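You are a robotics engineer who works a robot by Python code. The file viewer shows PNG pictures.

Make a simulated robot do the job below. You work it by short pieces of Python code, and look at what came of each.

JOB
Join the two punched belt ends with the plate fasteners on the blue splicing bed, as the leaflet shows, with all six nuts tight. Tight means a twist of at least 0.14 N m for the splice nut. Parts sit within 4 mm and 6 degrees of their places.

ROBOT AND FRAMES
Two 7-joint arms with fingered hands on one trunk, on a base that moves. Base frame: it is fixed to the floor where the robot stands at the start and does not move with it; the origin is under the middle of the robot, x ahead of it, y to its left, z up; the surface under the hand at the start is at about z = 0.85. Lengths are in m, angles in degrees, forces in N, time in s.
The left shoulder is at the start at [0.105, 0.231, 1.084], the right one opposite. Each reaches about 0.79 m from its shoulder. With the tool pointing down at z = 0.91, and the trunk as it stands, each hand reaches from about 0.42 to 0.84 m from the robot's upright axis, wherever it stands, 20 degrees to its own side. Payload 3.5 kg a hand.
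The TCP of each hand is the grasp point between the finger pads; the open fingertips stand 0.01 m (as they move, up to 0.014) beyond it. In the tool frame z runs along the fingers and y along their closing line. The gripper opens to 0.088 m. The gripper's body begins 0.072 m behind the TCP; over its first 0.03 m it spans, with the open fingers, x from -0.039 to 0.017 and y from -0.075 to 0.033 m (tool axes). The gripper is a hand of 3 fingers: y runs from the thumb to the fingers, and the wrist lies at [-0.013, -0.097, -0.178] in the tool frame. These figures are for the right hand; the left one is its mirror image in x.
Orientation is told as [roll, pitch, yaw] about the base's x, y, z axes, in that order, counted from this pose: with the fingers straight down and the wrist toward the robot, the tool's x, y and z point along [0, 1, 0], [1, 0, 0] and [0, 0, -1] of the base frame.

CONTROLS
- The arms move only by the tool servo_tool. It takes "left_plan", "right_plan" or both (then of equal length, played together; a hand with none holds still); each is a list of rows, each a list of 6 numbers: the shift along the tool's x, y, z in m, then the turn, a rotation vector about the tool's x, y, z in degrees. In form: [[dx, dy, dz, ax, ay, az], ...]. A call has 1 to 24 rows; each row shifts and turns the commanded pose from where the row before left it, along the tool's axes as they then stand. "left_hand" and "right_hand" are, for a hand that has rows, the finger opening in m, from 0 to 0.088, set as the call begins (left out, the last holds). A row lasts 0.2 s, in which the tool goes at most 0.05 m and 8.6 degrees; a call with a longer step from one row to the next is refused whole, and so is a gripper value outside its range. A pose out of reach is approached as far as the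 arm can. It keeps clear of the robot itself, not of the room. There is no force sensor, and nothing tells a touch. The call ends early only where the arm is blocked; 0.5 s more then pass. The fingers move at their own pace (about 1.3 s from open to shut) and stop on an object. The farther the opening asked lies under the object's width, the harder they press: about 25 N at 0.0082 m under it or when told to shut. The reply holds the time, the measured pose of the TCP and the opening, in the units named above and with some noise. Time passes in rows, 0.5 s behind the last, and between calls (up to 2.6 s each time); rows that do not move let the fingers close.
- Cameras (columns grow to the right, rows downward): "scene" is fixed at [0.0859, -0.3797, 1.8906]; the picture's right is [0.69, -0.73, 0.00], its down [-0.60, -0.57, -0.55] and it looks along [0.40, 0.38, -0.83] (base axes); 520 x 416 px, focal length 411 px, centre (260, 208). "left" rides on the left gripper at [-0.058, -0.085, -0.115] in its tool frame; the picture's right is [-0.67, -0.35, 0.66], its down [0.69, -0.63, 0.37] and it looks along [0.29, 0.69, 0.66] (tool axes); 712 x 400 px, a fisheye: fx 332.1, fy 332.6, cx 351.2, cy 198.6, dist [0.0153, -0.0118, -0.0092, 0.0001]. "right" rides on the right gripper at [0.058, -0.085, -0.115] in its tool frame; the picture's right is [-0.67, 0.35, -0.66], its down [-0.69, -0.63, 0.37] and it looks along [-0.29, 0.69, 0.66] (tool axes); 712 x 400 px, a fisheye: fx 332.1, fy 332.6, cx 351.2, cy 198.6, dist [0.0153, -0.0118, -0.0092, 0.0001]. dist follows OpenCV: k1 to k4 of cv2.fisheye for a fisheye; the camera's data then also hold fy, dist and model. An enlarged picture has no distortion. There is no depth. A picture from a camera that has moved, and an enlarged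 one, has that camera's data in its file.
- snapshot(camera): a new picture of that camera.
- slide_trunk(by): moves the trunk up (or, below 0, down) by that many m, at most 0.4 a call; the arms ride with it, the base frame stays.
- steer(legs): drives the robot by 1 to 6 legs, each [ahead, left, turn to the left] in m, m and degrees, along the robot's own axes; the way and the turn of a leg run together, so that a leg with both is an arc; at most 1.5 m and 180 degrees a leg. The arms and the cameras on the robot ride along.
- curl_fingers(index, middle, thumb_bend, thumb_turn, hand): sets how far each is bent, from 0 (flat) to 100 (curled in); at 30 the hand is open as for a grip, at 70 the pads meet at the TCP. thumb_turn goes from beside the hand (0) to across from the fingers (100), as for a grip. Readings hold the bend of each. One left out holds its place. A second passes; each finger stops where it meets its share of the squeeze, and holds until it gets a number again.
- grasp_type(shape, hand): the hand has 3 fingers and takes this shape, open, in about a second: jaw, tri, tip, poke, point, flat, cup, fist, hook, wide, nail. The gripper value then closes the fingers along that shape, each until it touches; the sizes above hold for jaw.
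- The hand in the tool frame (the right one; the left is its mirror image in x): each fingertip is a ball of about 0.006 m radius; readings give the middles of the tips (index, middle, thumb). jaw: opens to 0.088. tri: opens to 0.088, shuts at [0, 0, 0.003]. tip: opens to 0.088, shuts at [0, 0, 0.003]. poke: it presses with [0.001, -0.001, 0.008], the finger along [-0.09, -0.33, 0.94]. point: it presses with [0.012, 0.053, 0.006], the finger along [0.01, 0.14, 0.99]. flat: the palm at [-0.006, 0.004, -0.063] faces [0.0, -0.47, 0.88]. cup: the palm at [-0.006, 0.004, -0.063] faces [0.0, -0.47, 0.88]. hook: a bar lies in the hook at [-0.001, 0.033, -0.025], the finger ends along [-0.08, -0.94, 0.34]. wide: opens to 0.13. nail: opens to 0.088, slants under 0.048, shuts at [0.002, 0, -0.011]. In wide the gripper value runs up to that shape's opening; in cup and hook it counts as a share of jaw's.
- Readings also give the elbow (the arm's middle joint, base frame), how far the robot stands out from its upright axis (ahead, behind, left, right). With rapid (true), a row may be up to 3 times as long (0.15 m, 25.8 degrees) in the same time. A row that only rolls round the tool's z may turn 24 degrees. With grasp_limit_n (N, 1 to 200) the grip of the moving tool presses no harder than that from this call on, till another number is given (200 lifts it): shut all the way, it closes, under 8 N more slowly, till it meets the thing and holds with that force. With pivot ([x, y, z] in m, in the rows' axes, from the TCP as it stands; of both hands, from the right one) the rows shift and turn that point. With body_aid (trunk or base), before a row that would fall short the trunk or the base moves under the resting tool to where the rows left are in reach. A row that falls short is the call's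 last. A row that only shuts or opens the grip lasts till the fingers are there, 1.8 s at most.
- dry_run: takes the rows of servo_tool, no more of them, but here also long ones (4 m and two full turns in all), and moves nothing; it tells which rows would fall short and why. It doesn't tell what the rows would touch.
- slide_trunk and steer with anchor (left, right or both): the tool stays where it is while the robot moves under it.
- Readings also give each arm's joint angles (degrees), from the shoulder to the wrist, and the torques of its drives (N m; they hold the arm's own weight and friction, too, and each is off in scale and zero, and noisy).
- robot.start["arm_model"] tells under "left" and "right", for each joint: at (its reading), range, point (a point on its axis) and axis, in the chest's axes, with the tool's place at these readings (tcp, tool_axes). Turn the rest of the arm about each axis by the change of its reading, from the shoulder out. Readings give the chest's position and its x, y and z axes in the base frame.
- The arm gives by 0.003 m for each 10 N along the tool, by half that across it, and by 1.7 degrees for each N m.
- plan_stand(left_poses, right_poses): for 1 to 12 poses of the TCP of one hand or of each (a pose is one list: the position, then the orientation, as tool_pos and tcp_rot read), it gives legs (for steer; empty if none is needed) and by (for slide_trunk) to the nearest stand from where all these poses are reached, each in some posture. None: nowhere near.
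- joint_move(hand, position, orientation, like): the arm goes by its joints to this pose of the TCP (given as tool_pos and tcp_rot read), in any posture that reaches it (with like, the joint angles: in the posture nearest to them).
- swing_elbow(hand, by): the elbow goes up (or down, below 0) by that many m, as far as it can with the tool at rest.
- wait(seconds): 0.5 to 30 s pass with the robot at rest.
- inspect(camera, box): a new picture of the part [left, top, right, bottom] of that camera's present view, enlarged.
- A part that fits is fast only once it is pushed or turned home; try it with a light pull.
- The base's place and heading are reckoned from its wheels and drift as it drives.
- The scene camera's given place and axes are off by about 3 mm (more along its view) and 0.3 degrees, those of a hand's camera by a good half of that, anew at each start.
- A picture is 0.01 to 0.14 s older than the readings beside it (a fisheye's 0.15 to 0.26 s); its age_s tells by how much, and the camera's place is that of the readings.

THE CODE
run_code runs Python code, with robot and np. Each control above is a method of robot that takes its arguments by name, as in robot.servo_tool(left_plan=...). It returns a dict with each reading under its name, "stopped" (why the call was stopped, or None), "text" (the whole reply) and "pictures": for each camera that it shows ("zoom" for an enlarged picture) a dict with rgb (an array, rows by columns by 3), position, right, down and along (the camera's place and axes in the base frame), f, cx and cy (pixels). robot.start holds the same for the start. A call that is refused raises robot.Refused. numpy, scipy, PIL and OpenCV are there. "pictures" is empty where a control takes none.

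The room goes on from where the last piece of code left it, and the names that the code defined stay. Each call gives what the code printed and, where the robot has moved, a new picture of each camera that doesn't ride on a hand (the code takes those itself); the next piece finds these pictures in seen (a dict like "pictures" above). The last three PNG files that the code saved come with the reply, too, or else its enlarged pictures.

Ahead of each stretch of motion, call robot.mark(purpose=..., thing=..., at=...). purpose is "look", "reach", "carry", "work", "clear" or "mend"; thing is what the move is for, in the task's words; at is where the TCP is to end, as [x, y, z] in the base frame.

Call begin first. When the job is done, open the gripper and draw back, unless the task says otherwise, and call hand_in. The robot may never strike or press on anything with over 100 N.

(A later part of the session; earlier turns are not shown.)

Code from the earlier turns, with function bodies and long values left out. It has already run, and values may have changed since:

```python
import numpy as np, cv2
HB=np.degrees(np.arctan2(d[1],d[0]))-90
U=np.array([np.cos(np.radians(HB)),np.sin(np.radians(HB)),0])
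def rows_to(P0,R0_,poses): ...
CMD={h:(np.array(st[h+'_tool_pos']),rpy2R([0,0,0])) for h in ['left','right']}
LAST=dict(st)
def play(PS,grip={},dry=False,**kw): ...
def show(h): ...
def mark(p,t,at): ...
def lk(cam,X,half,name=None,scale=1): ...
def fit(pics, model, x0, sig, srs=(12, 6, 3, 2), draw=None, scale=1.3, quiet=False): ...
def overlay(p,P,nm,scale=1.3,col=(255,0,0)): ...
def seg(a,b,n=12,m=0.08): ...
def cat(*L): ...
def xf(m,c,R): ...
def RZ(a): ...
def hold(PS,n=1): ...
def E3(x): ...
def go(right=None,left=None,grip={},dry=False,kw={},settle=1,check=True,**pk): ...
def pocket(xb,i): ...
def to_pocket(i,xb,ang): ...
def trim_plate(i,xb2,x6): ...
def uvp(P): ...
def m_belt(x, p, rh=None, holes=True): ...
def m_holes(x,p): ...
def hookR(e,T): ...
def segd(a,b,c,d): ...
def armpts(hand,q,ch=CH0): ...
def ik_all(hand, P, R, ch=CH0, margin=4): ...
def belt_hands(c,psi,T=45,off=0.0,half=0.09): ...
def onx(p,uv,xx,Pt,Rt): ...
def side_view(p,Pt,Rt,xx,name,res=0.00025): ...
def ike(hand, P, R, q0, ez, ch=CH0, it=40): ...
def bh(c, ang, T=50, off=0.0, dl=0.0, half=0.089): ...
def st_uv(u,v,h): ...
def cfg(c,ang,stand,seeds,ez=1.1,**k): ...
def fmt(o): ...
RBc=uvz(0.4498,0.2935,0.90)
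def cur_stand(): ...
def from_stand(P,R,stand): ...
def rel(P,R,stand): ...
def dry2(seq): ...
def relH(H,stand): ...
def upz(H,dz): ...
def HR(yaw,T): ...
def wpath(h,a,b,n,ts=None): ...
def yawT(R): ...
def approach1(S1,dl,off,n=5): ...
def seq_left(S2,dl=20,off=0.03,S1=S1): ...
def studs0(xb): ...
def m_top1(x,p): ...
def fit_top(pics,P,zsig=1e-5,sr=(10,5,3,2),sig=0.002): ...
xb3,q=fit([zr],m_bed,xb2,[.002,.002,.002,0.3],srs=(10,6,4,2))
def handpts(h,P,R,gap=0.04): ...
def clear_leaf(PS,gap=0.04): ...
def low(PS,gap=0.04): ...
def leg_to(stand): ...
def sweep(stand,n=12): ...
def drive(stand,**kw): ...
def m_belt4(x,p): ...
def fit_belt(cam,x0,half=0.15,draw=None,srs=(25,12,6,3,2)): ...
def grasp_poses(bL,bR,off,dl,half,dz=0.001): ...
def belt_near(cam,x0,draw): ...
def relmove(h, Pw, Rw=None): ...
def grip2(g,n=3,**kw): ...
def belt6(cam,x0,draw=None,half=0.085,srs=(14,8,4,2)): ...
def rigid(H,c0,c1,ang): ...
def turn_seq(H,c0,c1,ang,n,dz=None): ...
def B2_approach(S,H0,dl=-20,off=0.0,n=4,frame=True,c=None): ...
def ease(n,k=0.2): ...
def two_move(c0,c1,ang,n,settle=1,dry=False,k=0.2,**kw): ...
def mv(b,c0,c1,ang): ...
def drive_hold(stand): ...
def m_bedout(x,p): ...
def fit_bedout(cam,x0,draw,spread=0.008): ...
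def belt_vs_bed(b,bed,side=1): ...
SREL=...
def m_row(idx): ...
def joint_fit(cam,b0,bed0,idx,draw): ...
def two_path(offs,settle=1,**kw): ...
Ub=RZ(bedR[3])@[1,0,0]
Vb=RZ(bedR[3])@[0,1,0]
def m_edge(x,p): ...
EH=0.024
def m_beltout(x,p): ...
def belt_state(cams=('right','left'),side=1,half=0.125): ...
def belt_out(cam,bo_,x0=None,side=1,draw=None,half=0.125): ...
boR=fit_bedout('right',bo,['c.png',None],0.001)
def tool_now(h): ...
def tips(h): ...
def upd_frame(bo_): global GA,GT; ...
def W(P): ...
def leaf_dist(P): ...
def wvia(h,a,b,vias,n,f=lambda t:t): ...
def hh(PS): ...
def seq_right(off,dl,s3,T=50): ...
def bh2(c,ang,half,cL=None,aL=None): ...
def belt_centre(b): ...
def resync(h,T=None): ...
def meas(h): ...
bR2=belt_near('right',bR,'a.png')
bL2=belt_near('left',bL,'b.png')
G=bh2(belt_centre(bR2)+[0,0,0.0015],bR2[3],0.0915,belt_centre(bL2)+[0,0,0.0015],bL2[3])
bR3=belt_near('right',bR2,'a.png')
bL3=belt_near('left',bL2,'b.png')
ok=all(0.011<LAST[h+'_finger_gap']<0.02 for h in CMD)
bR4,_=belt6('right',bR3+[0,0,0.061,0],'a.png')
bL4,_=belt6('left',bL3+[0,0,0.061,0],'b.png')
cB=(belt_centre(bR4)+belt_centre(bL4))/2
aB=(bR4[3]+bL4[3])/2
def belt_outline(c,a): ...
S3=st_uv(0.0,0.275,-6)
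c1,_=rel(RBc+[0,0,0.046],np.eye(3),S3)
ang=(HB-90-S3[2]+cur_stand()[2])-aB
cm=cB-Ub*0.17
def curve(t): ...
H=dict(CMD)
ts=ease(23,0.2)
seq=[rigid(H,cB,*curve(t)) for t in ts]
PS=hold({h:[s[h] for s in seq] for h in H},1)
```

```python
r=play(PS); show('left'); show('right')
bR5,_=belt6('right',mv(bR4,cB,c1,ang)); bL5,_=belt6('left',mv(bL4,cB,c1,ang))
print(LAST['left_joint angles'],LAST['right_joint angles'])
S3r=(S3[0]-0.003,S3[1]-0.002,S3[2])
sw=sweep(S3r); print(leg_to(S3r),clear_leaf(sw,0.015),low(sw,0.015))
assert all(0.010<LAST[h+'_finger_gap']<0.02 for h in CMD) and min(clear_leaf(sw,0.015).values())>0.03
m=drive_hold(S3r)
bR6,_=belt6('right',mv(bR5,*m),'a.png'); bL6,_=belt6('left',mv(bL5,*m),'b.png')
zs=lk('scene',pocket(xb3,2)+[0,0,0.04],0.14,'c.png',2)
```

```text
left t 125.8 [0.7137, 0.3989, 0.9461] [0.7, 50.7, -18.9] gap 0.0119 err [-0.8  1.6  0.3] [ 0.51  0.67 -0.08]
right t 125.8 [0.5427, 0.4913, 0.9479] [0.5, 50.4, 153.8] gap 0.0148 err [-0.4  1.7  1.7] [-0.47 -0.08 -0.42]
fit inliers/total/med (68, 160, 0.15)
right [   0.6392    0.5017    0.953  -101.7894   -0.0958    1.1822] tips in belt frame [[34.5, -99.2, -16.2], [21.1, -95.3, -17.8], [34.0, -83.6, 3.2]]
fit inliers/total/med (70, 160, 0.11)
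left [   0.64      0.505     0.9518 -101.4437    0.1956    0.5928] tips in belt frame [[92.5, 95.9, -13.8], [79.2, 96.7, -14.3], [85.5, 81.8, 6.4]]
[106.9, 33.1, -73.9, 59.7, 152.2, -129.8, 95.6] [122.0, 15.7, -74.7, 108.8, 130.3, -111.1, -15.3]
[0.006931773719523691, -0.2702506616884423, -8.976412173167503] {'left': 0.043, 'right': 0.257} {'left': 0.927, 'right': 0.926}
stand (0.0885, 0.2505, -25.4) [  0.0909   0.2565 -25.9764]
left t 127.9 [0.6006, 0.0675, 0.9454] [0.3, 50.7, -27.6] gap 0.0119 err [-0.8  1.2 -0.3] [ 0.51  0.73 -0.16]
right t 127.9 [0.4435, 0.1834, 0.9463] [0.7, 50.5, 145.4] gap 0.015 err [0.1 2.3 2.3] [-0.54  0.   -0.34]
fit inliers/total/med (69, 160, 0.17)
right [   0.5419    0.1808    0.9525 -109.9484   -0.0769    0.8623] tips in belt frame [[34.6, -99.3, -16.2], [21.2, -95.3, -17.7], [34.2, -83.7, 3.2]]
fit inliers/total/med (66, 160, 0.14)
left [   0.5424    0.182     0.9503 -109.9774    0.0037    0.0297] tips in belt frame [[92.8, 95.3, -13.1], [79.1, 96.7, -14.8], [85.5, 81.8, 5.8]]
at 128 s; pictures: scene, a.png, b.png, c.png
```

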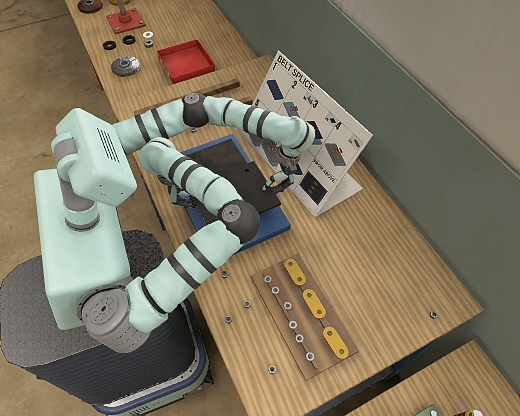

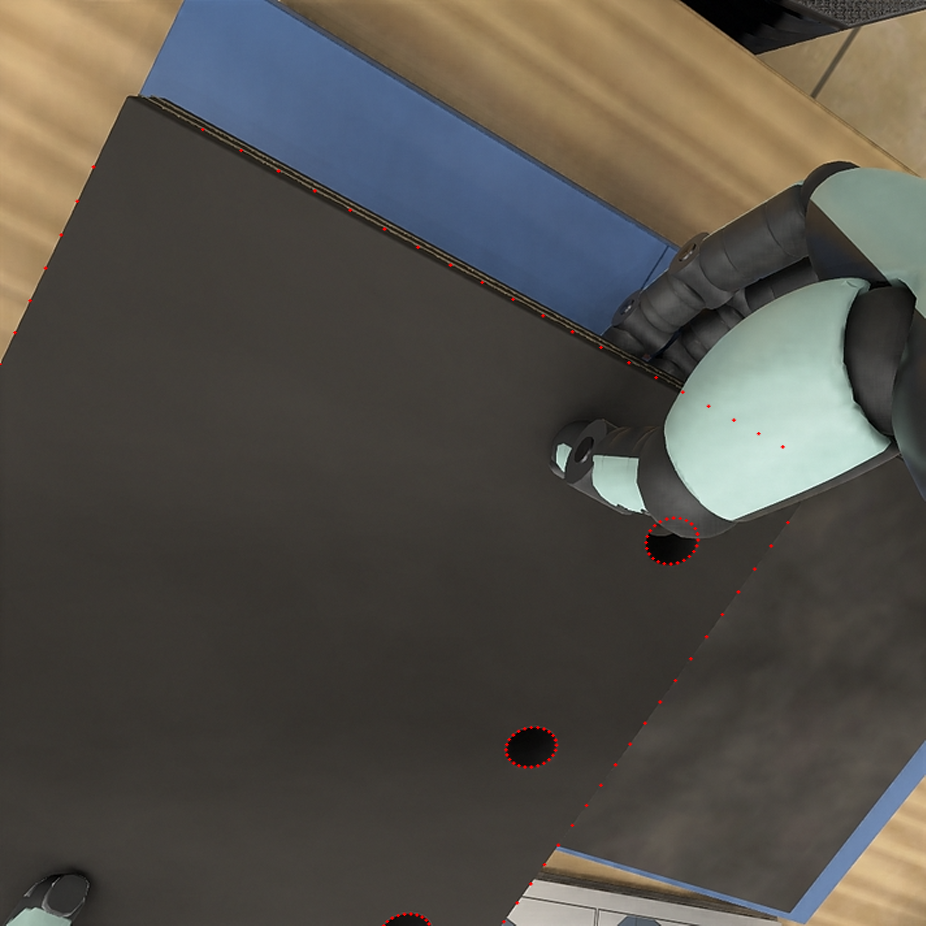

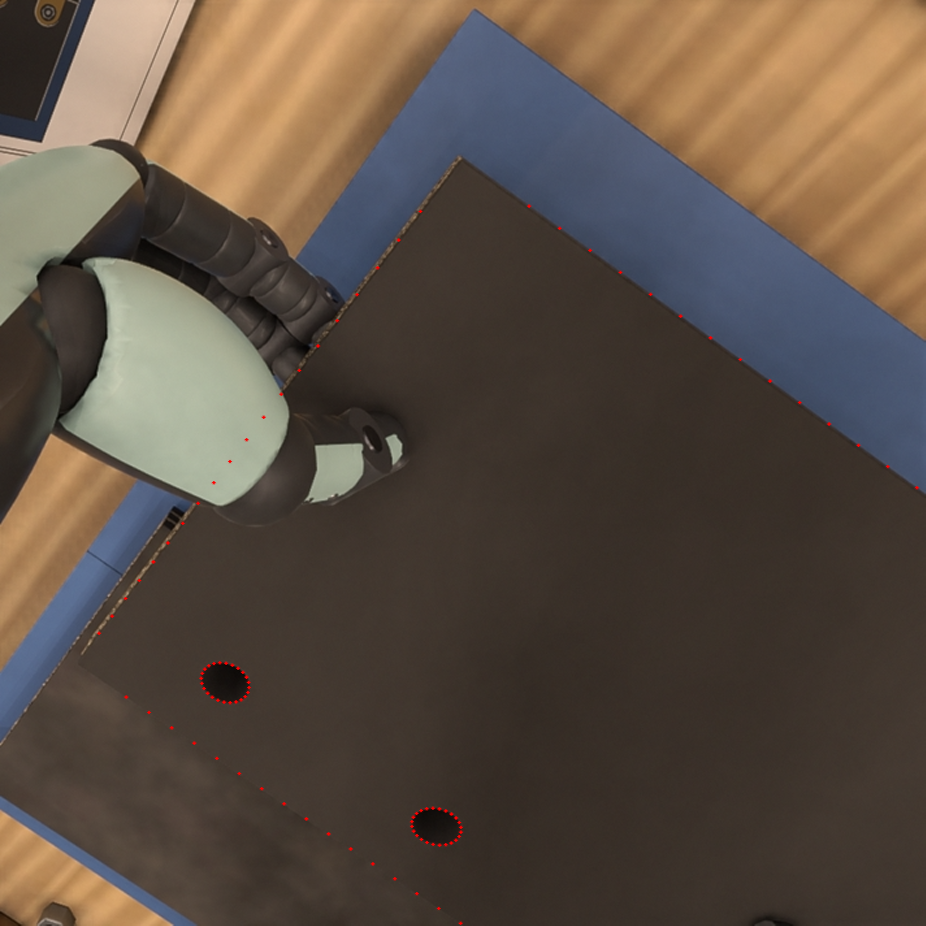

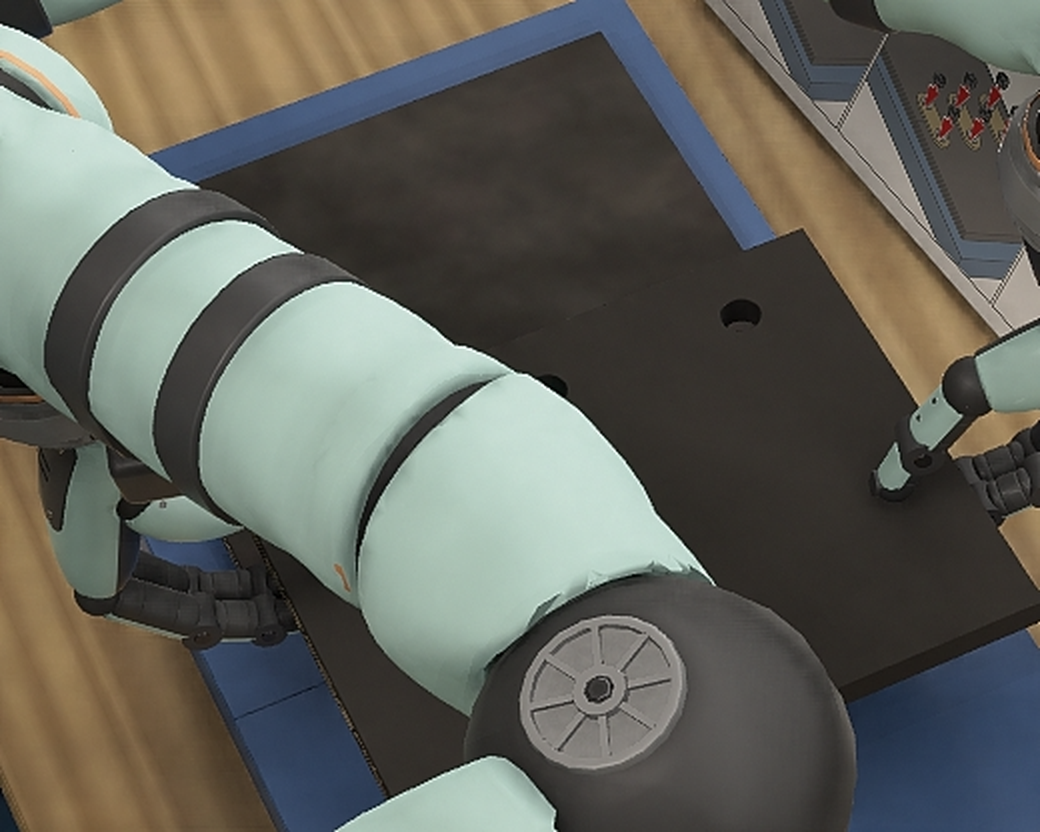

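```python
import inspect as _ins
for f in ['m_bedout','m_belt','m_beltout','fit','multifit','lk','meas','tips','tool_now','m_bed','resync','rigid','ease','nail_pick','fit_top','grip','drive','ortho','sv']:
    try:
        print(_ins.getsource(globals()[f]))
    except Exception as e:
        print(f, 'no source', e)
boR2=fit_bedout('right',[0.549,0.200,0.880,-20],['a.png',None]); print(boR2)
boL2=fit_bedout('left',[0.549,0.200,0.880,-20],['b.png',None]); print(boL2)
print(boR, SREL)
```

```text
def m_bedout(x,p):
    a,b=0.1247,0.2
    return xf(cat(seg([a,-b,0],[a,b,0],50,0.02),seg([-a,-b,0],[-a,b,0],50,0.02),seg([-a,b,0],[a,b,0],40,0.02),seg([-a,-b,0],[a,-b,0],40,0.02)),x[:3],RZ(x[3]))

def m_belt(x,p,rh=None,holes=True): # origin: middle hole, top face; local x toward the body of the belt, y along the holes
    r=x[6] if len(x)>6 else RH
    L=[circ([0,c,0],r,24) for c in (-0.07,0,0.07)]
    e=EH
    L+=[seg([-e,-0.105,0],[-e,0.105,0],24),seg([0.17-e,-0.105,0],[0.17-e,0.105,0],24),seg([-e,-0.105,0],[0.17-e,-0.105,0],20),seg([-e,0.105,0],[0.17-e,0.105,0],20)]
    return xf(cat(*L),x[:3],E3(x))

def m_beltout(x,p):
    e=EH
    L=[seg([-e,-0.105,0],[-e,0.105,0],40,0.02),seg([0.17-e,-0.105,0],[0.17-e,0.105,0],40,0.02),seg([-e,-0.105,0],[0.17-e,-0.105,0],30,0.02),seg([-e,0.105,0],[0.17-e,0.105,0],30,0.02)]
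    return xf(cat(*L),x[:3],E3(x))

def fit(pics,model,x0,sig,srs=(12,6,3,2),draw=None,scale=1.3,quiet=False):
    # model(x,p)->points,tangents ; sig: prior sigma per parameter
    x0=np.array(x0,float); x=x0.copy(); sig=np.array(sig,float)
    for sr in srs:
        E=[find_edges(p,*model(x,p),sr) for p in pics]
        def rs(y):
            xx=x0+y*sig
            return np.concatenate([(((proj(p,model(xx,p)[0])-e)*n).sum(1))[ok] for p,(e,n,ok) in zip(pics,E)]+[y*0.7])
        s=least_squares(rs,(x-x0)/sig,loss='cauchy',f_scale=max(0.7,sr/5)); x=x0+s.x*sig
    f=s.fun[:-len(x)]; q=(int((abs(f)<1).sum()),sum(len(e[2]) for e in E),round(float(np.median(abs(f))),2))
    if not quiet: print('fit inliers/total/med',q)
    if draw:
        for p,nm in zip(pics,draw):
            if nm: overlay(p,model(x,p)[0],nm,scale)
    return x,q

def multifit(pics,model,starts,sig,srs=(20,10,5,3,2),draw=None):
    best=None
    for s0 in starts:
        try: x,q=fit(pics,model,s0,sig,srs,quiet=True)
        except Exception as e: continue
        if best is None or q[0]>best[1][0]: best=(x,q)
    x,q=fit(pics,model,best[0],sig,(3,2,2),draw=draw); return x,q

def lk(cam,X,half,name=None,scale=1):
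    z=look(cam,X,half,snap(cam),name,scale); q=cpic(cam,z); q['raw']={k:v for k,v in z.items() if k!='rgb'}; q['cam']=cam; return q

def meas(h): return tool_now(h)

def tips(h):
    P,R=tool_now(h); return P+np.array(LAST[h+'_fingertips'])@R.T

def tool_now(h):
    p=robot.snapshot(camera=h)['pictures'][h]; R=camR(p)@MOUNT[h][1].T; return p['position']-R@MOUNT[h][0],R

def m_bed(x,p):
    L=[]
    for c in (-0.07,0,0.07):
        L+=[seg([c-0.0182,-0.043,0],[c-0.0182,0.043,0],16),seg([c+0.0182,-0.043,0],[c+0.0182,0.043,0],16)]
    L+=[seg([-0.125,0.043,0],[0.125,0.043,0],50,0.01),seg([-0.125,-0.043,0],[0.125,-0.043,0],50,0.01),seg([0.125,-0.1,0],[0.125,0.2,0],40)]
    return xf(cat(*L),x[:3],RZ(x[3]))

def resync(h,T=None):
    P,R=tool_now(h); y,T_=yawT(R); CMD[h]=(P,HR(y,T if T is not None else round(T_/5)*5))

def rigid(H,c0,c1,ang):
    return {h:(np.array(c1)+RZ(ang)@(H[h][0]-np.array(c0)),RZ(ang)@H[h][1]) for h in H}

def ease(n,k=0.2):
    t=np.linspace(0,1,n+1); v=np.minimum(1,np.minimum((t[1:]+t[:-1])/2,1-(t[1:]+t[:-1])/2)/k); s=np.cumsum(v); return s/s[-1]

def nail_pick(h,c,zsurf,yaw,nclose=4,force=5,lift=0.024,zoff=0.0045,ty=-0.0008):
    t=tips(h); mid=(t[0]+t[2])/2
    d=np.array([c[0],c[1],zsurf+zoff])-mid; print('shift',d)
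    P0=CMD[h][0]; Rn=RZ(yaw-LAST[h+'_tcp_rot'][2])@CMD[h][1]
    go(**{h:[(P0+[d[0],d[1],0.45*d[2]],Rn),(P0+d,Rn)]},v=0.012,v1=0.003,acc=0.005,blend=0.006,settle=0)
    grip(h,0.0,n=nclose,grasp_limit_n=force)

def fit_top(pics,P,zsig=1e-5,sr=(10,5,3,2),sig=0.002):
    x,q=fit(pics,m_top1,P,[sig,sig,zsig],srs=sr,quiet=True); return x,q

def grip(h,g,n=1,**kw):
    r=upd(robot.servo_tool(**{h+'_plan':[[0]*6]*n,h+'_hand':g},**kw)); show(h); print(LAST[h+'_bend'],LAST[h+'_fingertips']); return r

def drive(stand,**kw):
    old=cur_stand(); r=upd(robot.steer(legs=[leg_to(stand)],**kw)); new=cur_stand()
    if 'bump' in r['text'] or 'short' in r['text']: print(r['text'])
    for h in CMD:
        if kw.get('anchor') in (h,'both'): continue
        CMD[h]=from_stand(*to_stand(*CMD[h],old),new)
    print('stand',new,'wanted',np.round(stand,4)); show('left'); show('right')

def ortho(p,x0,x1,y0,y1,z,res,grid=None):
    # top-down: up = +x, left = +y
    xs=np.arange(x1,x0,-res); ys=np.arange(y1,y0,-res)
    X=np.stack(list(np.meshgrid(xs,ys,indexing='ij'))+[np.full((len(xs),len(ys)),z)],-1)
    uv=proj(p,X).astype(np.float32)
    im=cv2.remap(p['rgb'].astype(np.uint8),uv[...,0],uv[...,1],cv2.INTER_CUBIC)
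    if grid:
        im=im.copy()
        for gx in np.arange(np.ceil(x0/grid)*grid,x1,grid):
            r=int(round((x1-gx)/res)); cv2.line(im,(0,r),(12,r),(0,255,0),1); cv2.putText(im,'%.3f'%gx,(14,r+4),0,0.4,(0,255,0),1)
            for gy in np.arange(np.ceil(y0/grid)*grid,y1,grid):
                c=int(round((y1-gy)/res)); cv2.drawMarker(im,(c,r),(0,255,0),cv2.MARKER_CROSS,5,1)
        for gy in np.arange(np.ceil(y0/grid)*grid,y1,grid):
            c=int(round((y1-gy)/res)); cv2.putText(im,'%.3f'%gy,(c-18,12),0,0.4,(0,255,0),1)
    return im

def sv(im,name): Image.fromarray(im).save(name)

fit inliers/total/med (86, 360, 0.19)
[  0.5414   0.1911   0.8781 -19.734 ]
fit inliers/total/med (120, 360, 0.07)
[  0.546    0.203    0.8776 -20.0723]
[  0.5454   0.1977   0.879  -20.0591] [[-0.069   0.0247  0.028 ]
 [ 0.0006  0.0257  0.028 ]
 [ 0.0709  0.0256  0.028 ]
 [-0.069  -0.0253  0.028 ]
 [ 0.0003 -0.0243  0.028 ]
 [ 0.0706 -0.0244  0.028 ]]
at 128 s; pictures: a.png, b.png
```

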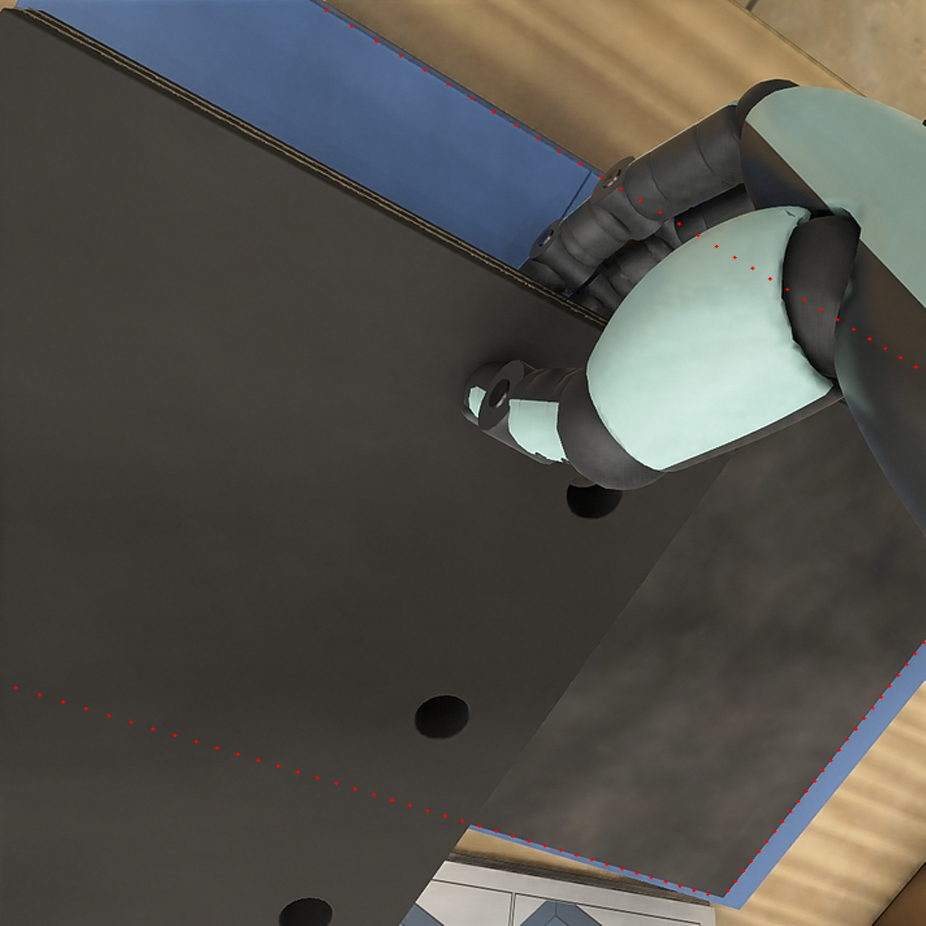

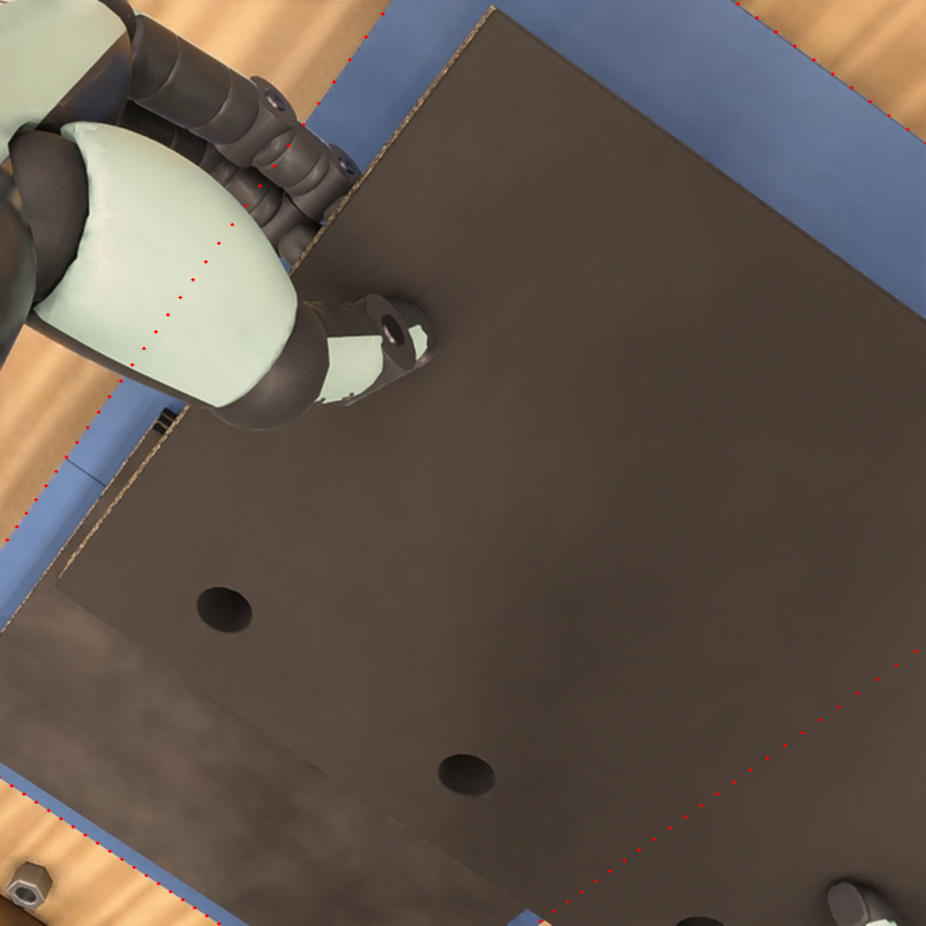

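```python
def m_bedbelt(x,p):
    a,b=0.1247,0.2
    A=cat(seg([a,-b,0],[a,b,0],50,0.02),seg([-a,-b,0],[-a,b,0],50,0.02),seg([-a,b,0],[a,b,0],40,0.02),seg([-a,-b,0],[a,-b,0],40,0.02),
          seg([0.108,0,0],[0.123,0,0],6),seg([-0.108,0,0],[-0.123,0,0],6))
    e=EH
    B=cat(seg([0.17-e,-0.105,0],[0.17-e,0.105,0],40,0.02),seg([-e,-0.105,0],[0.17-e,-0.105,0],30,0.02),seg([-e,0.105,0],[0.17-e,0.105,0],30,0.02))
    B=xf(B,np.array([0.0028,0.024,0.012]),RZ(90.92))
    return xf(cat(A,B),x[:3],RZ(x[3]))
def fit_bb(cam,x0,draw,srs=(8,5,3,2)):
    P,R=meas(cam)
    ps=[lk(cam,np.array(x0[:3])+RZ(x0[3])@[0.0,0.03,0],0.17),lk(cam,np.r_[P[:2],0.88],0.13)]
    x,q=fit(ps,m_bedbelt,x0,[.004,.004,.002,0.6],srs=srs,draw=draw); return x
boR2=fit_bb('right',[0.546,0.202,0.879,-20],['a.png',None],(12,8,4,2)); print(boR2)
boL2=fit_bb('left',[0.546,0.202,0.879,-20],['b.png',None]); print(boL2)
print(belt_vs_bed(bR6,boR2,-1),belt_vs_bed(bL6,boL2,-1))
```

```text
fit inliers/total/med (173, 584, 0.13)
[  0.5455   0.2014   0.8798 -20.0168]
fit inliers/total/med (239, 584, 0.11)
[  0.546    0.203    0.8776 -20.0986]
[ 2.8427  4.6838 72.698   0.0684] [ 3.0525  4.3678 72.6419  0.1212]
at 128 s; pictures: a.png, b.png
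```

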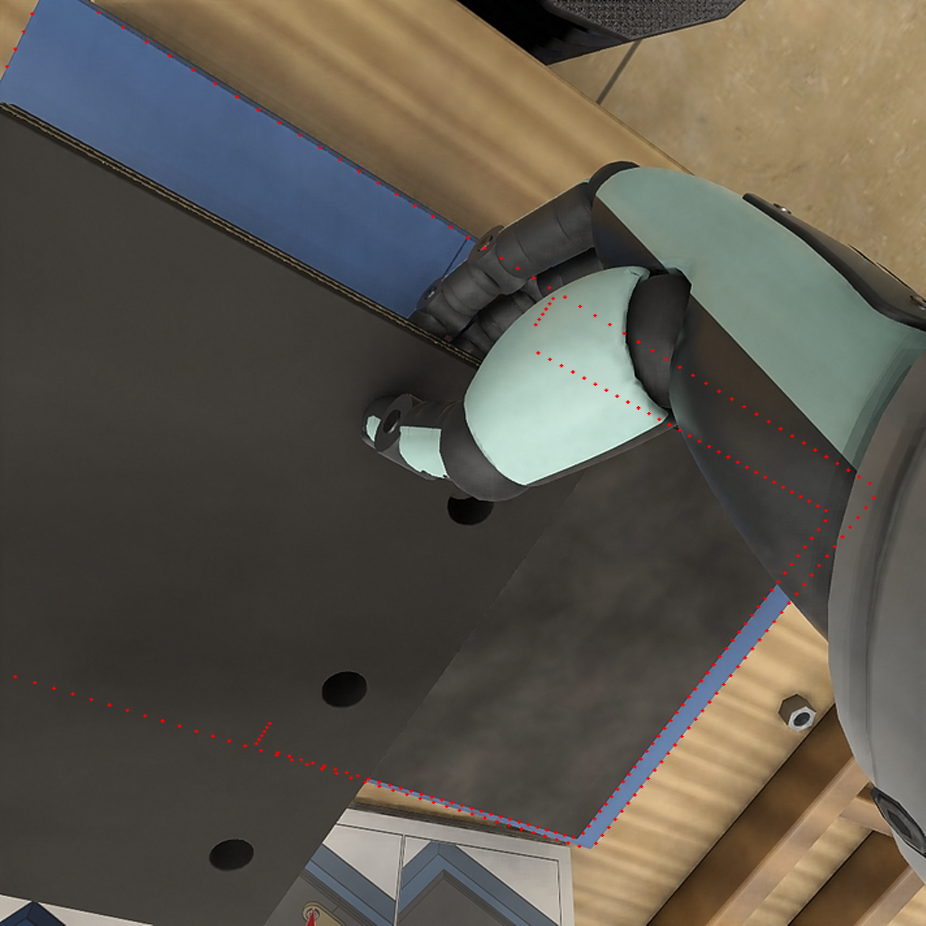

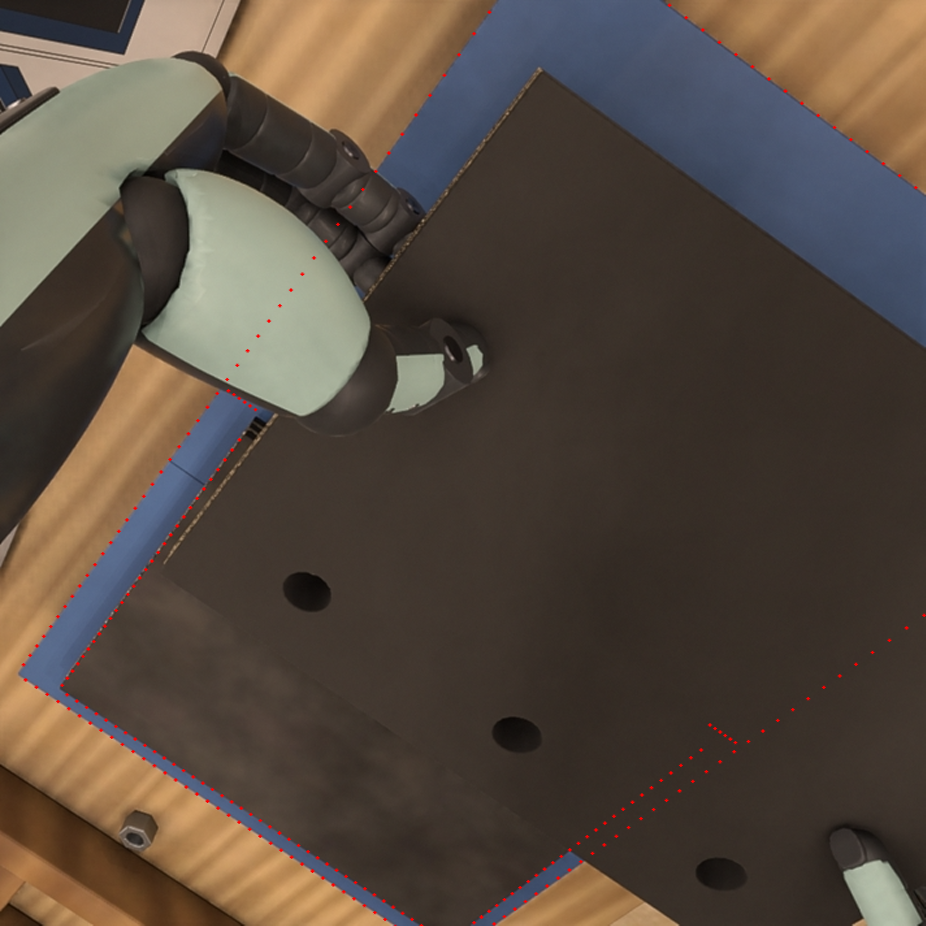

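```python
upd_frame(boR2)
c0=(bR6[:3]+bL6[:3])/2; d=RZ(-20.05)@[-0.0034,-0.0042,-(0.0727-0.044)]
mark('carry','second belt end',CMD['right'][0]+d)
two_move(c0,c0+d,0.6,5,settle=1)
bR7,_=belt6('right',np.r_[bR6[:3]+d,bR6[3]+0.6,0,0],'a.png'); bL7,_=belt6('left',np.r_[bL6[:3]+d,bL6[3]+0.6,0,0],'b.png')
boR3=fit_bb('right',boR2,[None,None]); boL3=fit_bb('left',boL2,[None,None]); print(boR3,boL3)
print(belt_vs_bed(bR7,boR3,-1),belt_vs_bed(bL7,boL3,-1))
```

```text
leaflet {'left': 0.059, 'right': 0.274} low {'left': 0.898, 'right': 0.897}
left t 129.8 [0.5958, 0.0636, 0.9165] [0.9, 51.1, -26.8] gap 0.0118 err [0.6 0.  0.1] [ 0.94  0.92 -0.29]
right t 129.8 [0.4387, 0.1774, 0.9181] [0.7, 50.5, 145.6] gap 0.0151 err [-1.5 -0.9  2.1] [-0.78 -0.06 -0.75]
fit inliers/total/med (59, 160, 0.21)
right [   0.535     0.1752    0.9244 -109.1754    0.0916    1.6843] tips in belt frame [[34.6, -98.7, -16.3], [21.3, -94.6, -18.0], [34.2, -83.1, 3.2]]
fit inliers/total/med (58, 160, 0.11)
left [   0.5388    0.1771    0.9225 -109.0357    0.2086    0.2202] tips in belt frame [[92.6, 95.7, -15.2], [78.7, 96.2, -15.5], [86.0, 81.9, 5.0]]
fit inliers/total/med (187, 584, 0.13)
fit inliers/total/med (235, 584, 0.11)
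[  0.5446   0.1978   0.8796 -20.2902] [  0.5478   0.2      0.8783 -20.1002]
[-1.9666  0.6936 44.8703  1.1147] [-1.3491  0.8116 44.1471  1.0645]
at 130 s; pictures: scene, a.png, b.png
```

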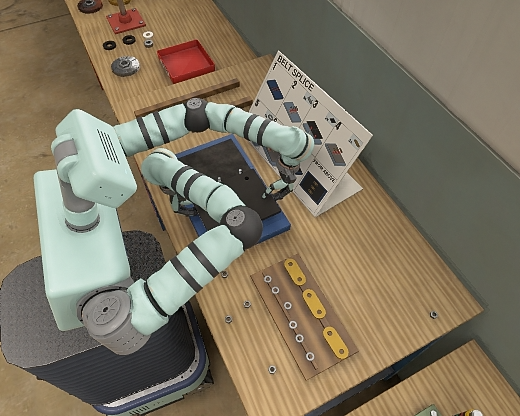

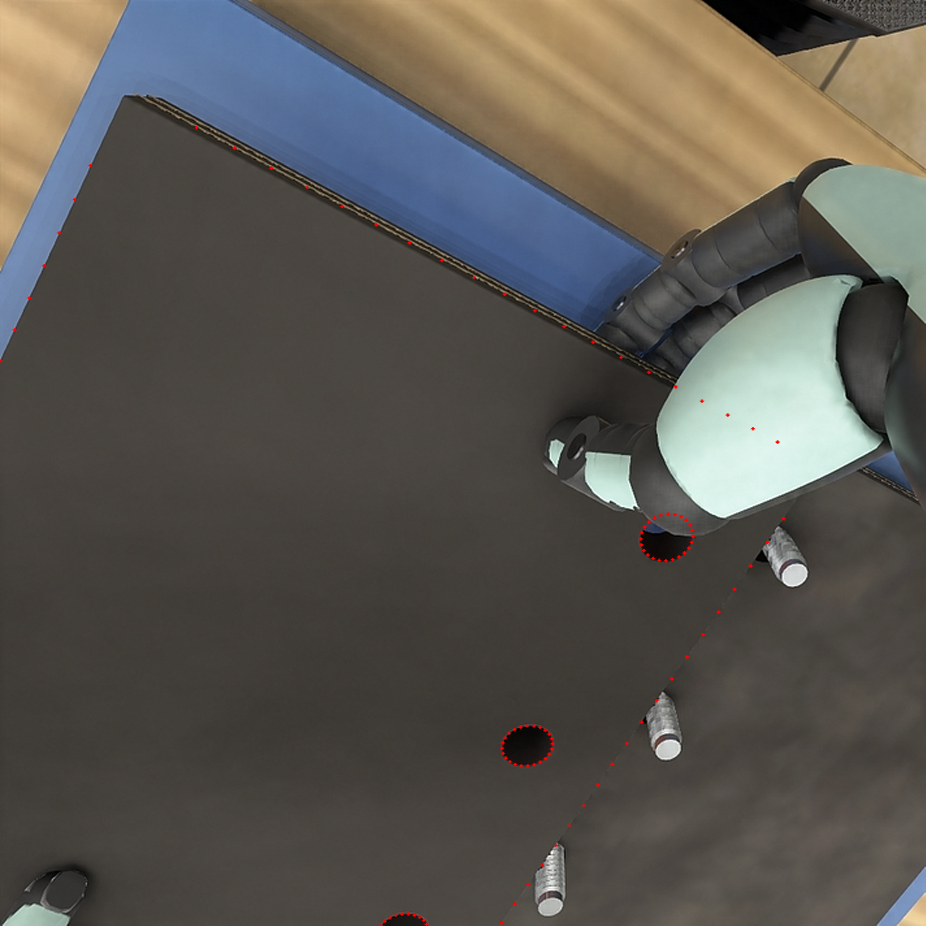

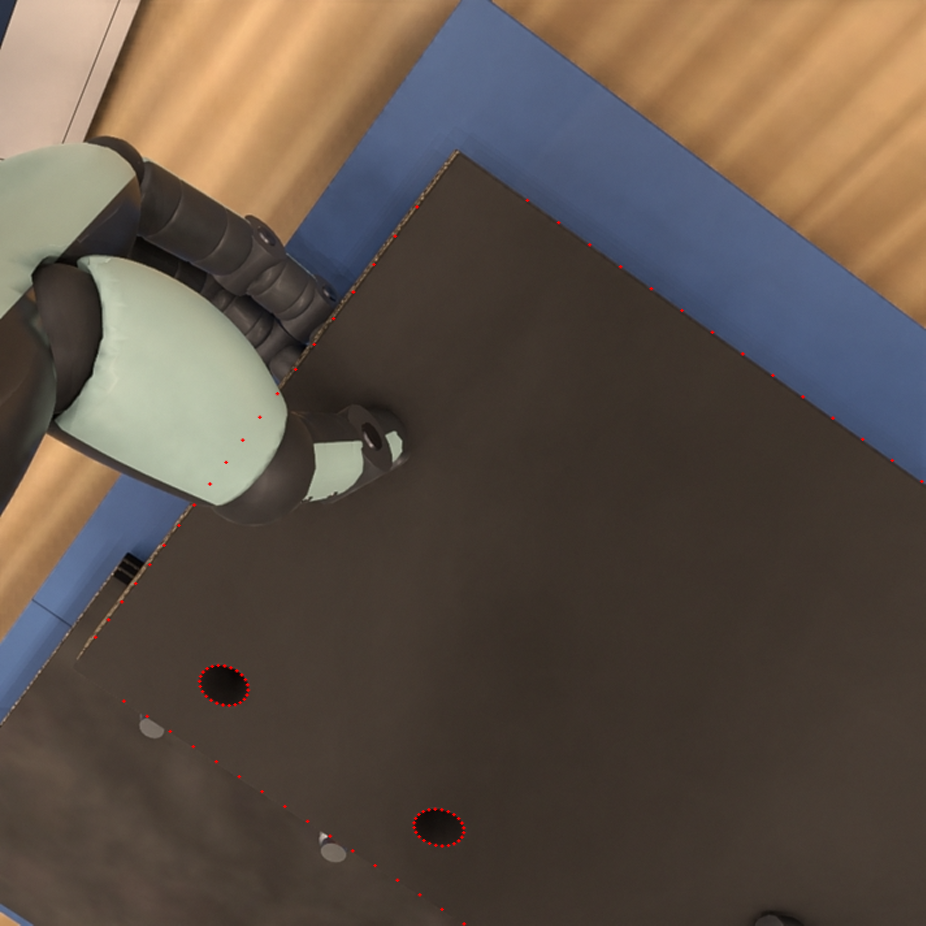

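```python
def one(cam,b0,bed0,idx,draw):
    p=lk(cam,np.array(bed0[:3])+[0,0,0.03]+RZ(bed0[3])@[0.03*(1 if (meas(cam)[0]-bed0[:3])@U>0 else -1),0,0],0.10)
    bed,q=fit([p],m_bedbelt,bed0,[.002,.002,.001,0.3],srs=(6,3,2),quiet=True)
    b,q=fit([p],m_belt,b0,[.002,.002,.002,0.5,0.3,0.3],srs=(8,4,2))
    S=[]; pts=[m_belt(b,p)[0]]
    for i in idx:
        x,q=fit_top([p],bed[:3]+RZ(bed[3])@(SREL[i]+[0.001,0,0]),sr=(8,4,2)); S.append(x); pts.append(m_top1(x,p)[0])
        print(cam,'stud',i,(RZ(-bed[3])@(x-bed[:3])*1000).round(1),q)
    for c in (-0.07,0,0.07):
        print('hole',(RZ(-bed[3])@(b[:3]+E3(b)@[0,c,0]-bed[:3])*1000).round(1))
    overlay(p,np.vstack(pts),draw); return b,bed,S
_=one('right',bR7,boR3,[0,1,2],'a.png'); _=one('left',bL7,boL3,[1,2],'b.png')
```

```text
fit inliers/total/med (46, 160, 0.28)
right stud 0 [-69.4  25.1  28. ] (28, 28, 0.15)
right stud 1 [ 0.5 26.1 28. ] (26, 28, 0.14)
right stud 2 [70.4 25.8 28. ] (19, 28, 0.06)
hole [-71.5 -26.4  45. ]
hole [ -1.5 -25.   45.1]
hole [ 68.5 -23.5  45.2]
fit inliers/total/med (42, 160, 0.18)
left stud 1 [ 0.7 25.8 28. ] (26, 28, 0.14)
left stud 2 [70.8 25.6 28. ] (20, 28, 0.07)
hole [-70.1 -26.4  44.3]
hole [ -0.2 -25.1  44.5]
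hole [ 69.8 -23.7  44.8]
at 130 s; pictures: a.png, b.png
```

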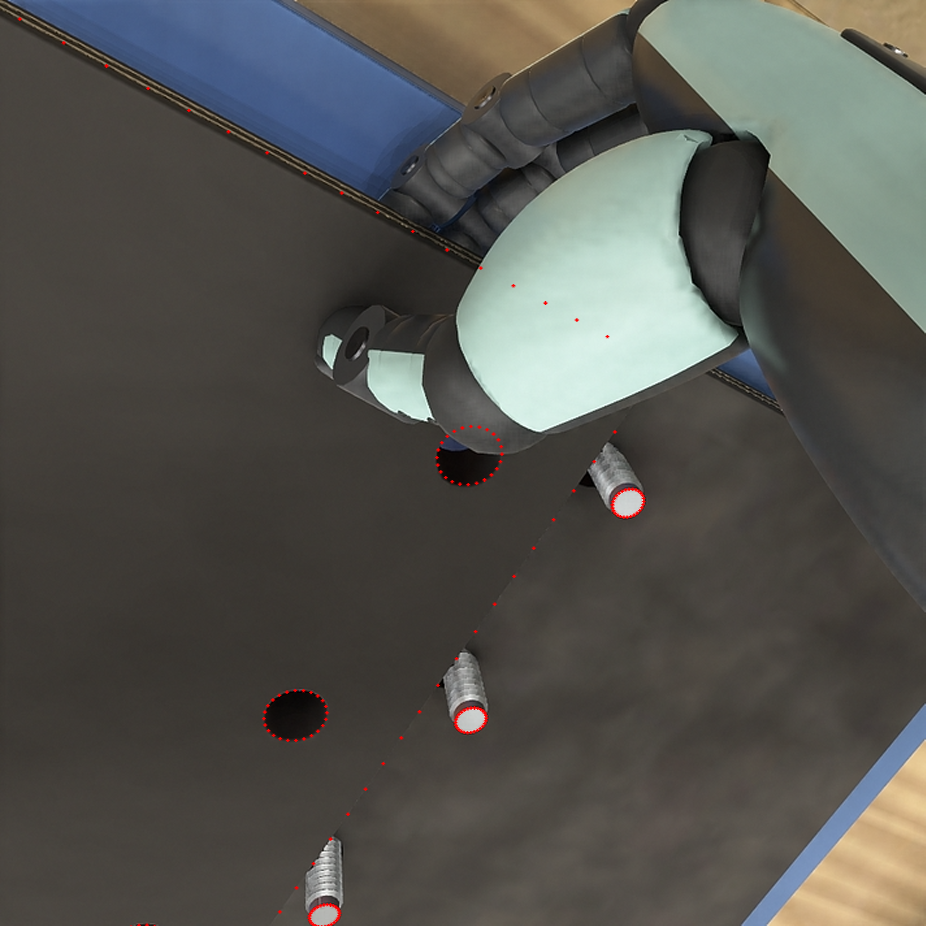

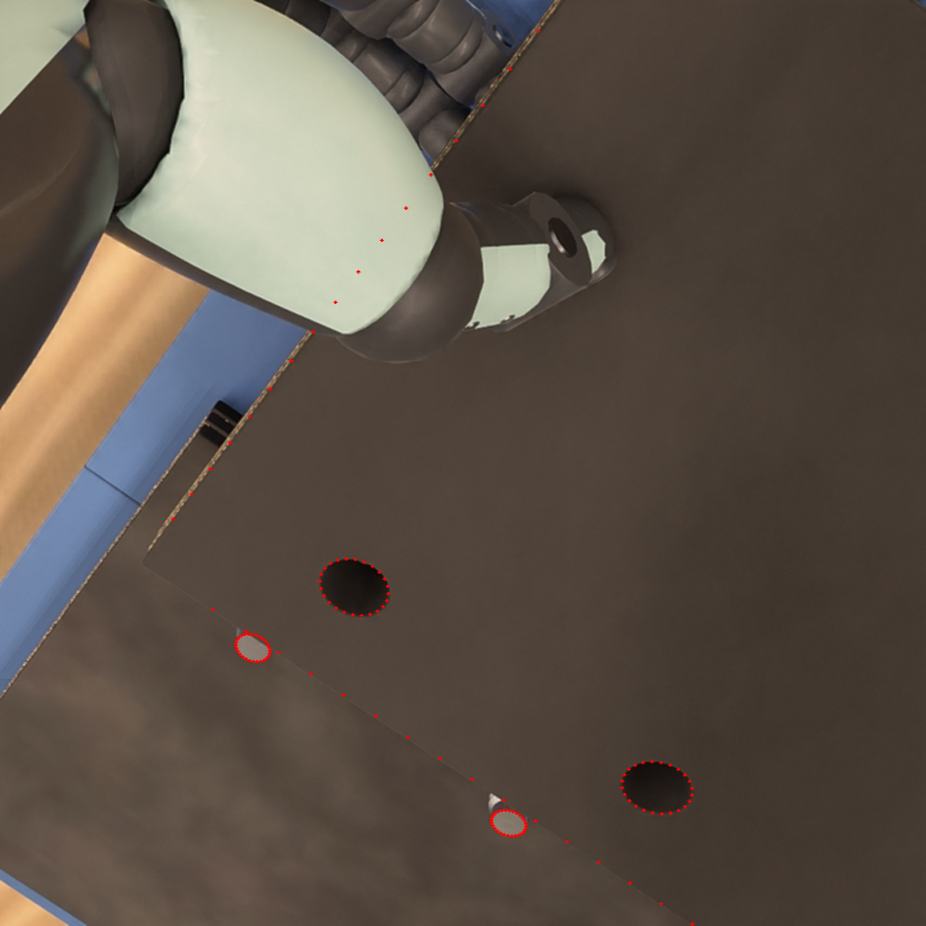

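```python
c0=(bR7[:3]+bL7[:3])/2; H=dict(CMD)
dd=RZ(-20.1)@[0.001,0.0003,0]
seq=[rigid(H,c0,c0+dd*a+[0,0,-z],-0.4*a) for a,z in [(0.8,0.001),(1,0.003),(1,0.006),(1,0.009),(1,0.012)]]
PS=hold({h:[s[h] for s in seq] for h in H},1)
mark('carry','second belt end',PS['right'][-1][0])
play(PS); show('left'); show('right')
bR8,_,_=one('right',np.r_[bR7[:3]+dd-[0,0,0.012],bR7[3]-0.4,bR7[4:]],boR3,[0,1,2],'a.png'); bL8,_,_=one('left',np.r_[bL7[:3]+dd-[0,0,0.012],bL7[3]-0.4,bL7[4:]],boL3,[1,2],'b.png')
print(bR8,bL8)
```

```text
left t 131.2 [0.5944, 0.0638, 0.9046] [0.9, 51.2, -27.0] gap 0.0119 err [-0.6 -0.3  0.1] [0.99 0.85 0.02]
right t 131.2 [0.4409, 0.1803, 0.9067] [0.9, 50.4, 145.7] gap 0.0151 err [-1.   1.1  1.6] [-0.64 -0.01 -0.34]
fit inliers/total/med (59, 160, 0.18)
right stud 0 [-69.7  25.6  28. ] (28, 28, 0.07)
right stud 1 [-0.4 26.5 28. ] (28, 28, 0.05)
right stud 2 [68.7 26.1 28. ] (12, 28, 0.02)
hole [-69.1 -23.4  33. ]
hole [  0.9 -22.8  32.7]
hole [ 70.9 -22.2  32.4]
fit inliers/total/med (49, 160, 0.22)
left stud 1 [ 0.5 24.5 28. ] (21, 28, 0.16)
left stud 2 [70.7 24.4 28. ] (21, 28, 0.16)
hole [-68.  -26.3  33.1]
hole [  2.  -25.9  33.5]
hole [ 72.  -25.5  34. ]
[   0.5361    0.1763    0.912  -109.8766   -0.2335    1.7052] [   0.5394    0.1767    0.9112 -109.9635    0.34      1.484 ]
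at 131 s; pictures: scene, a.png, b.png
```

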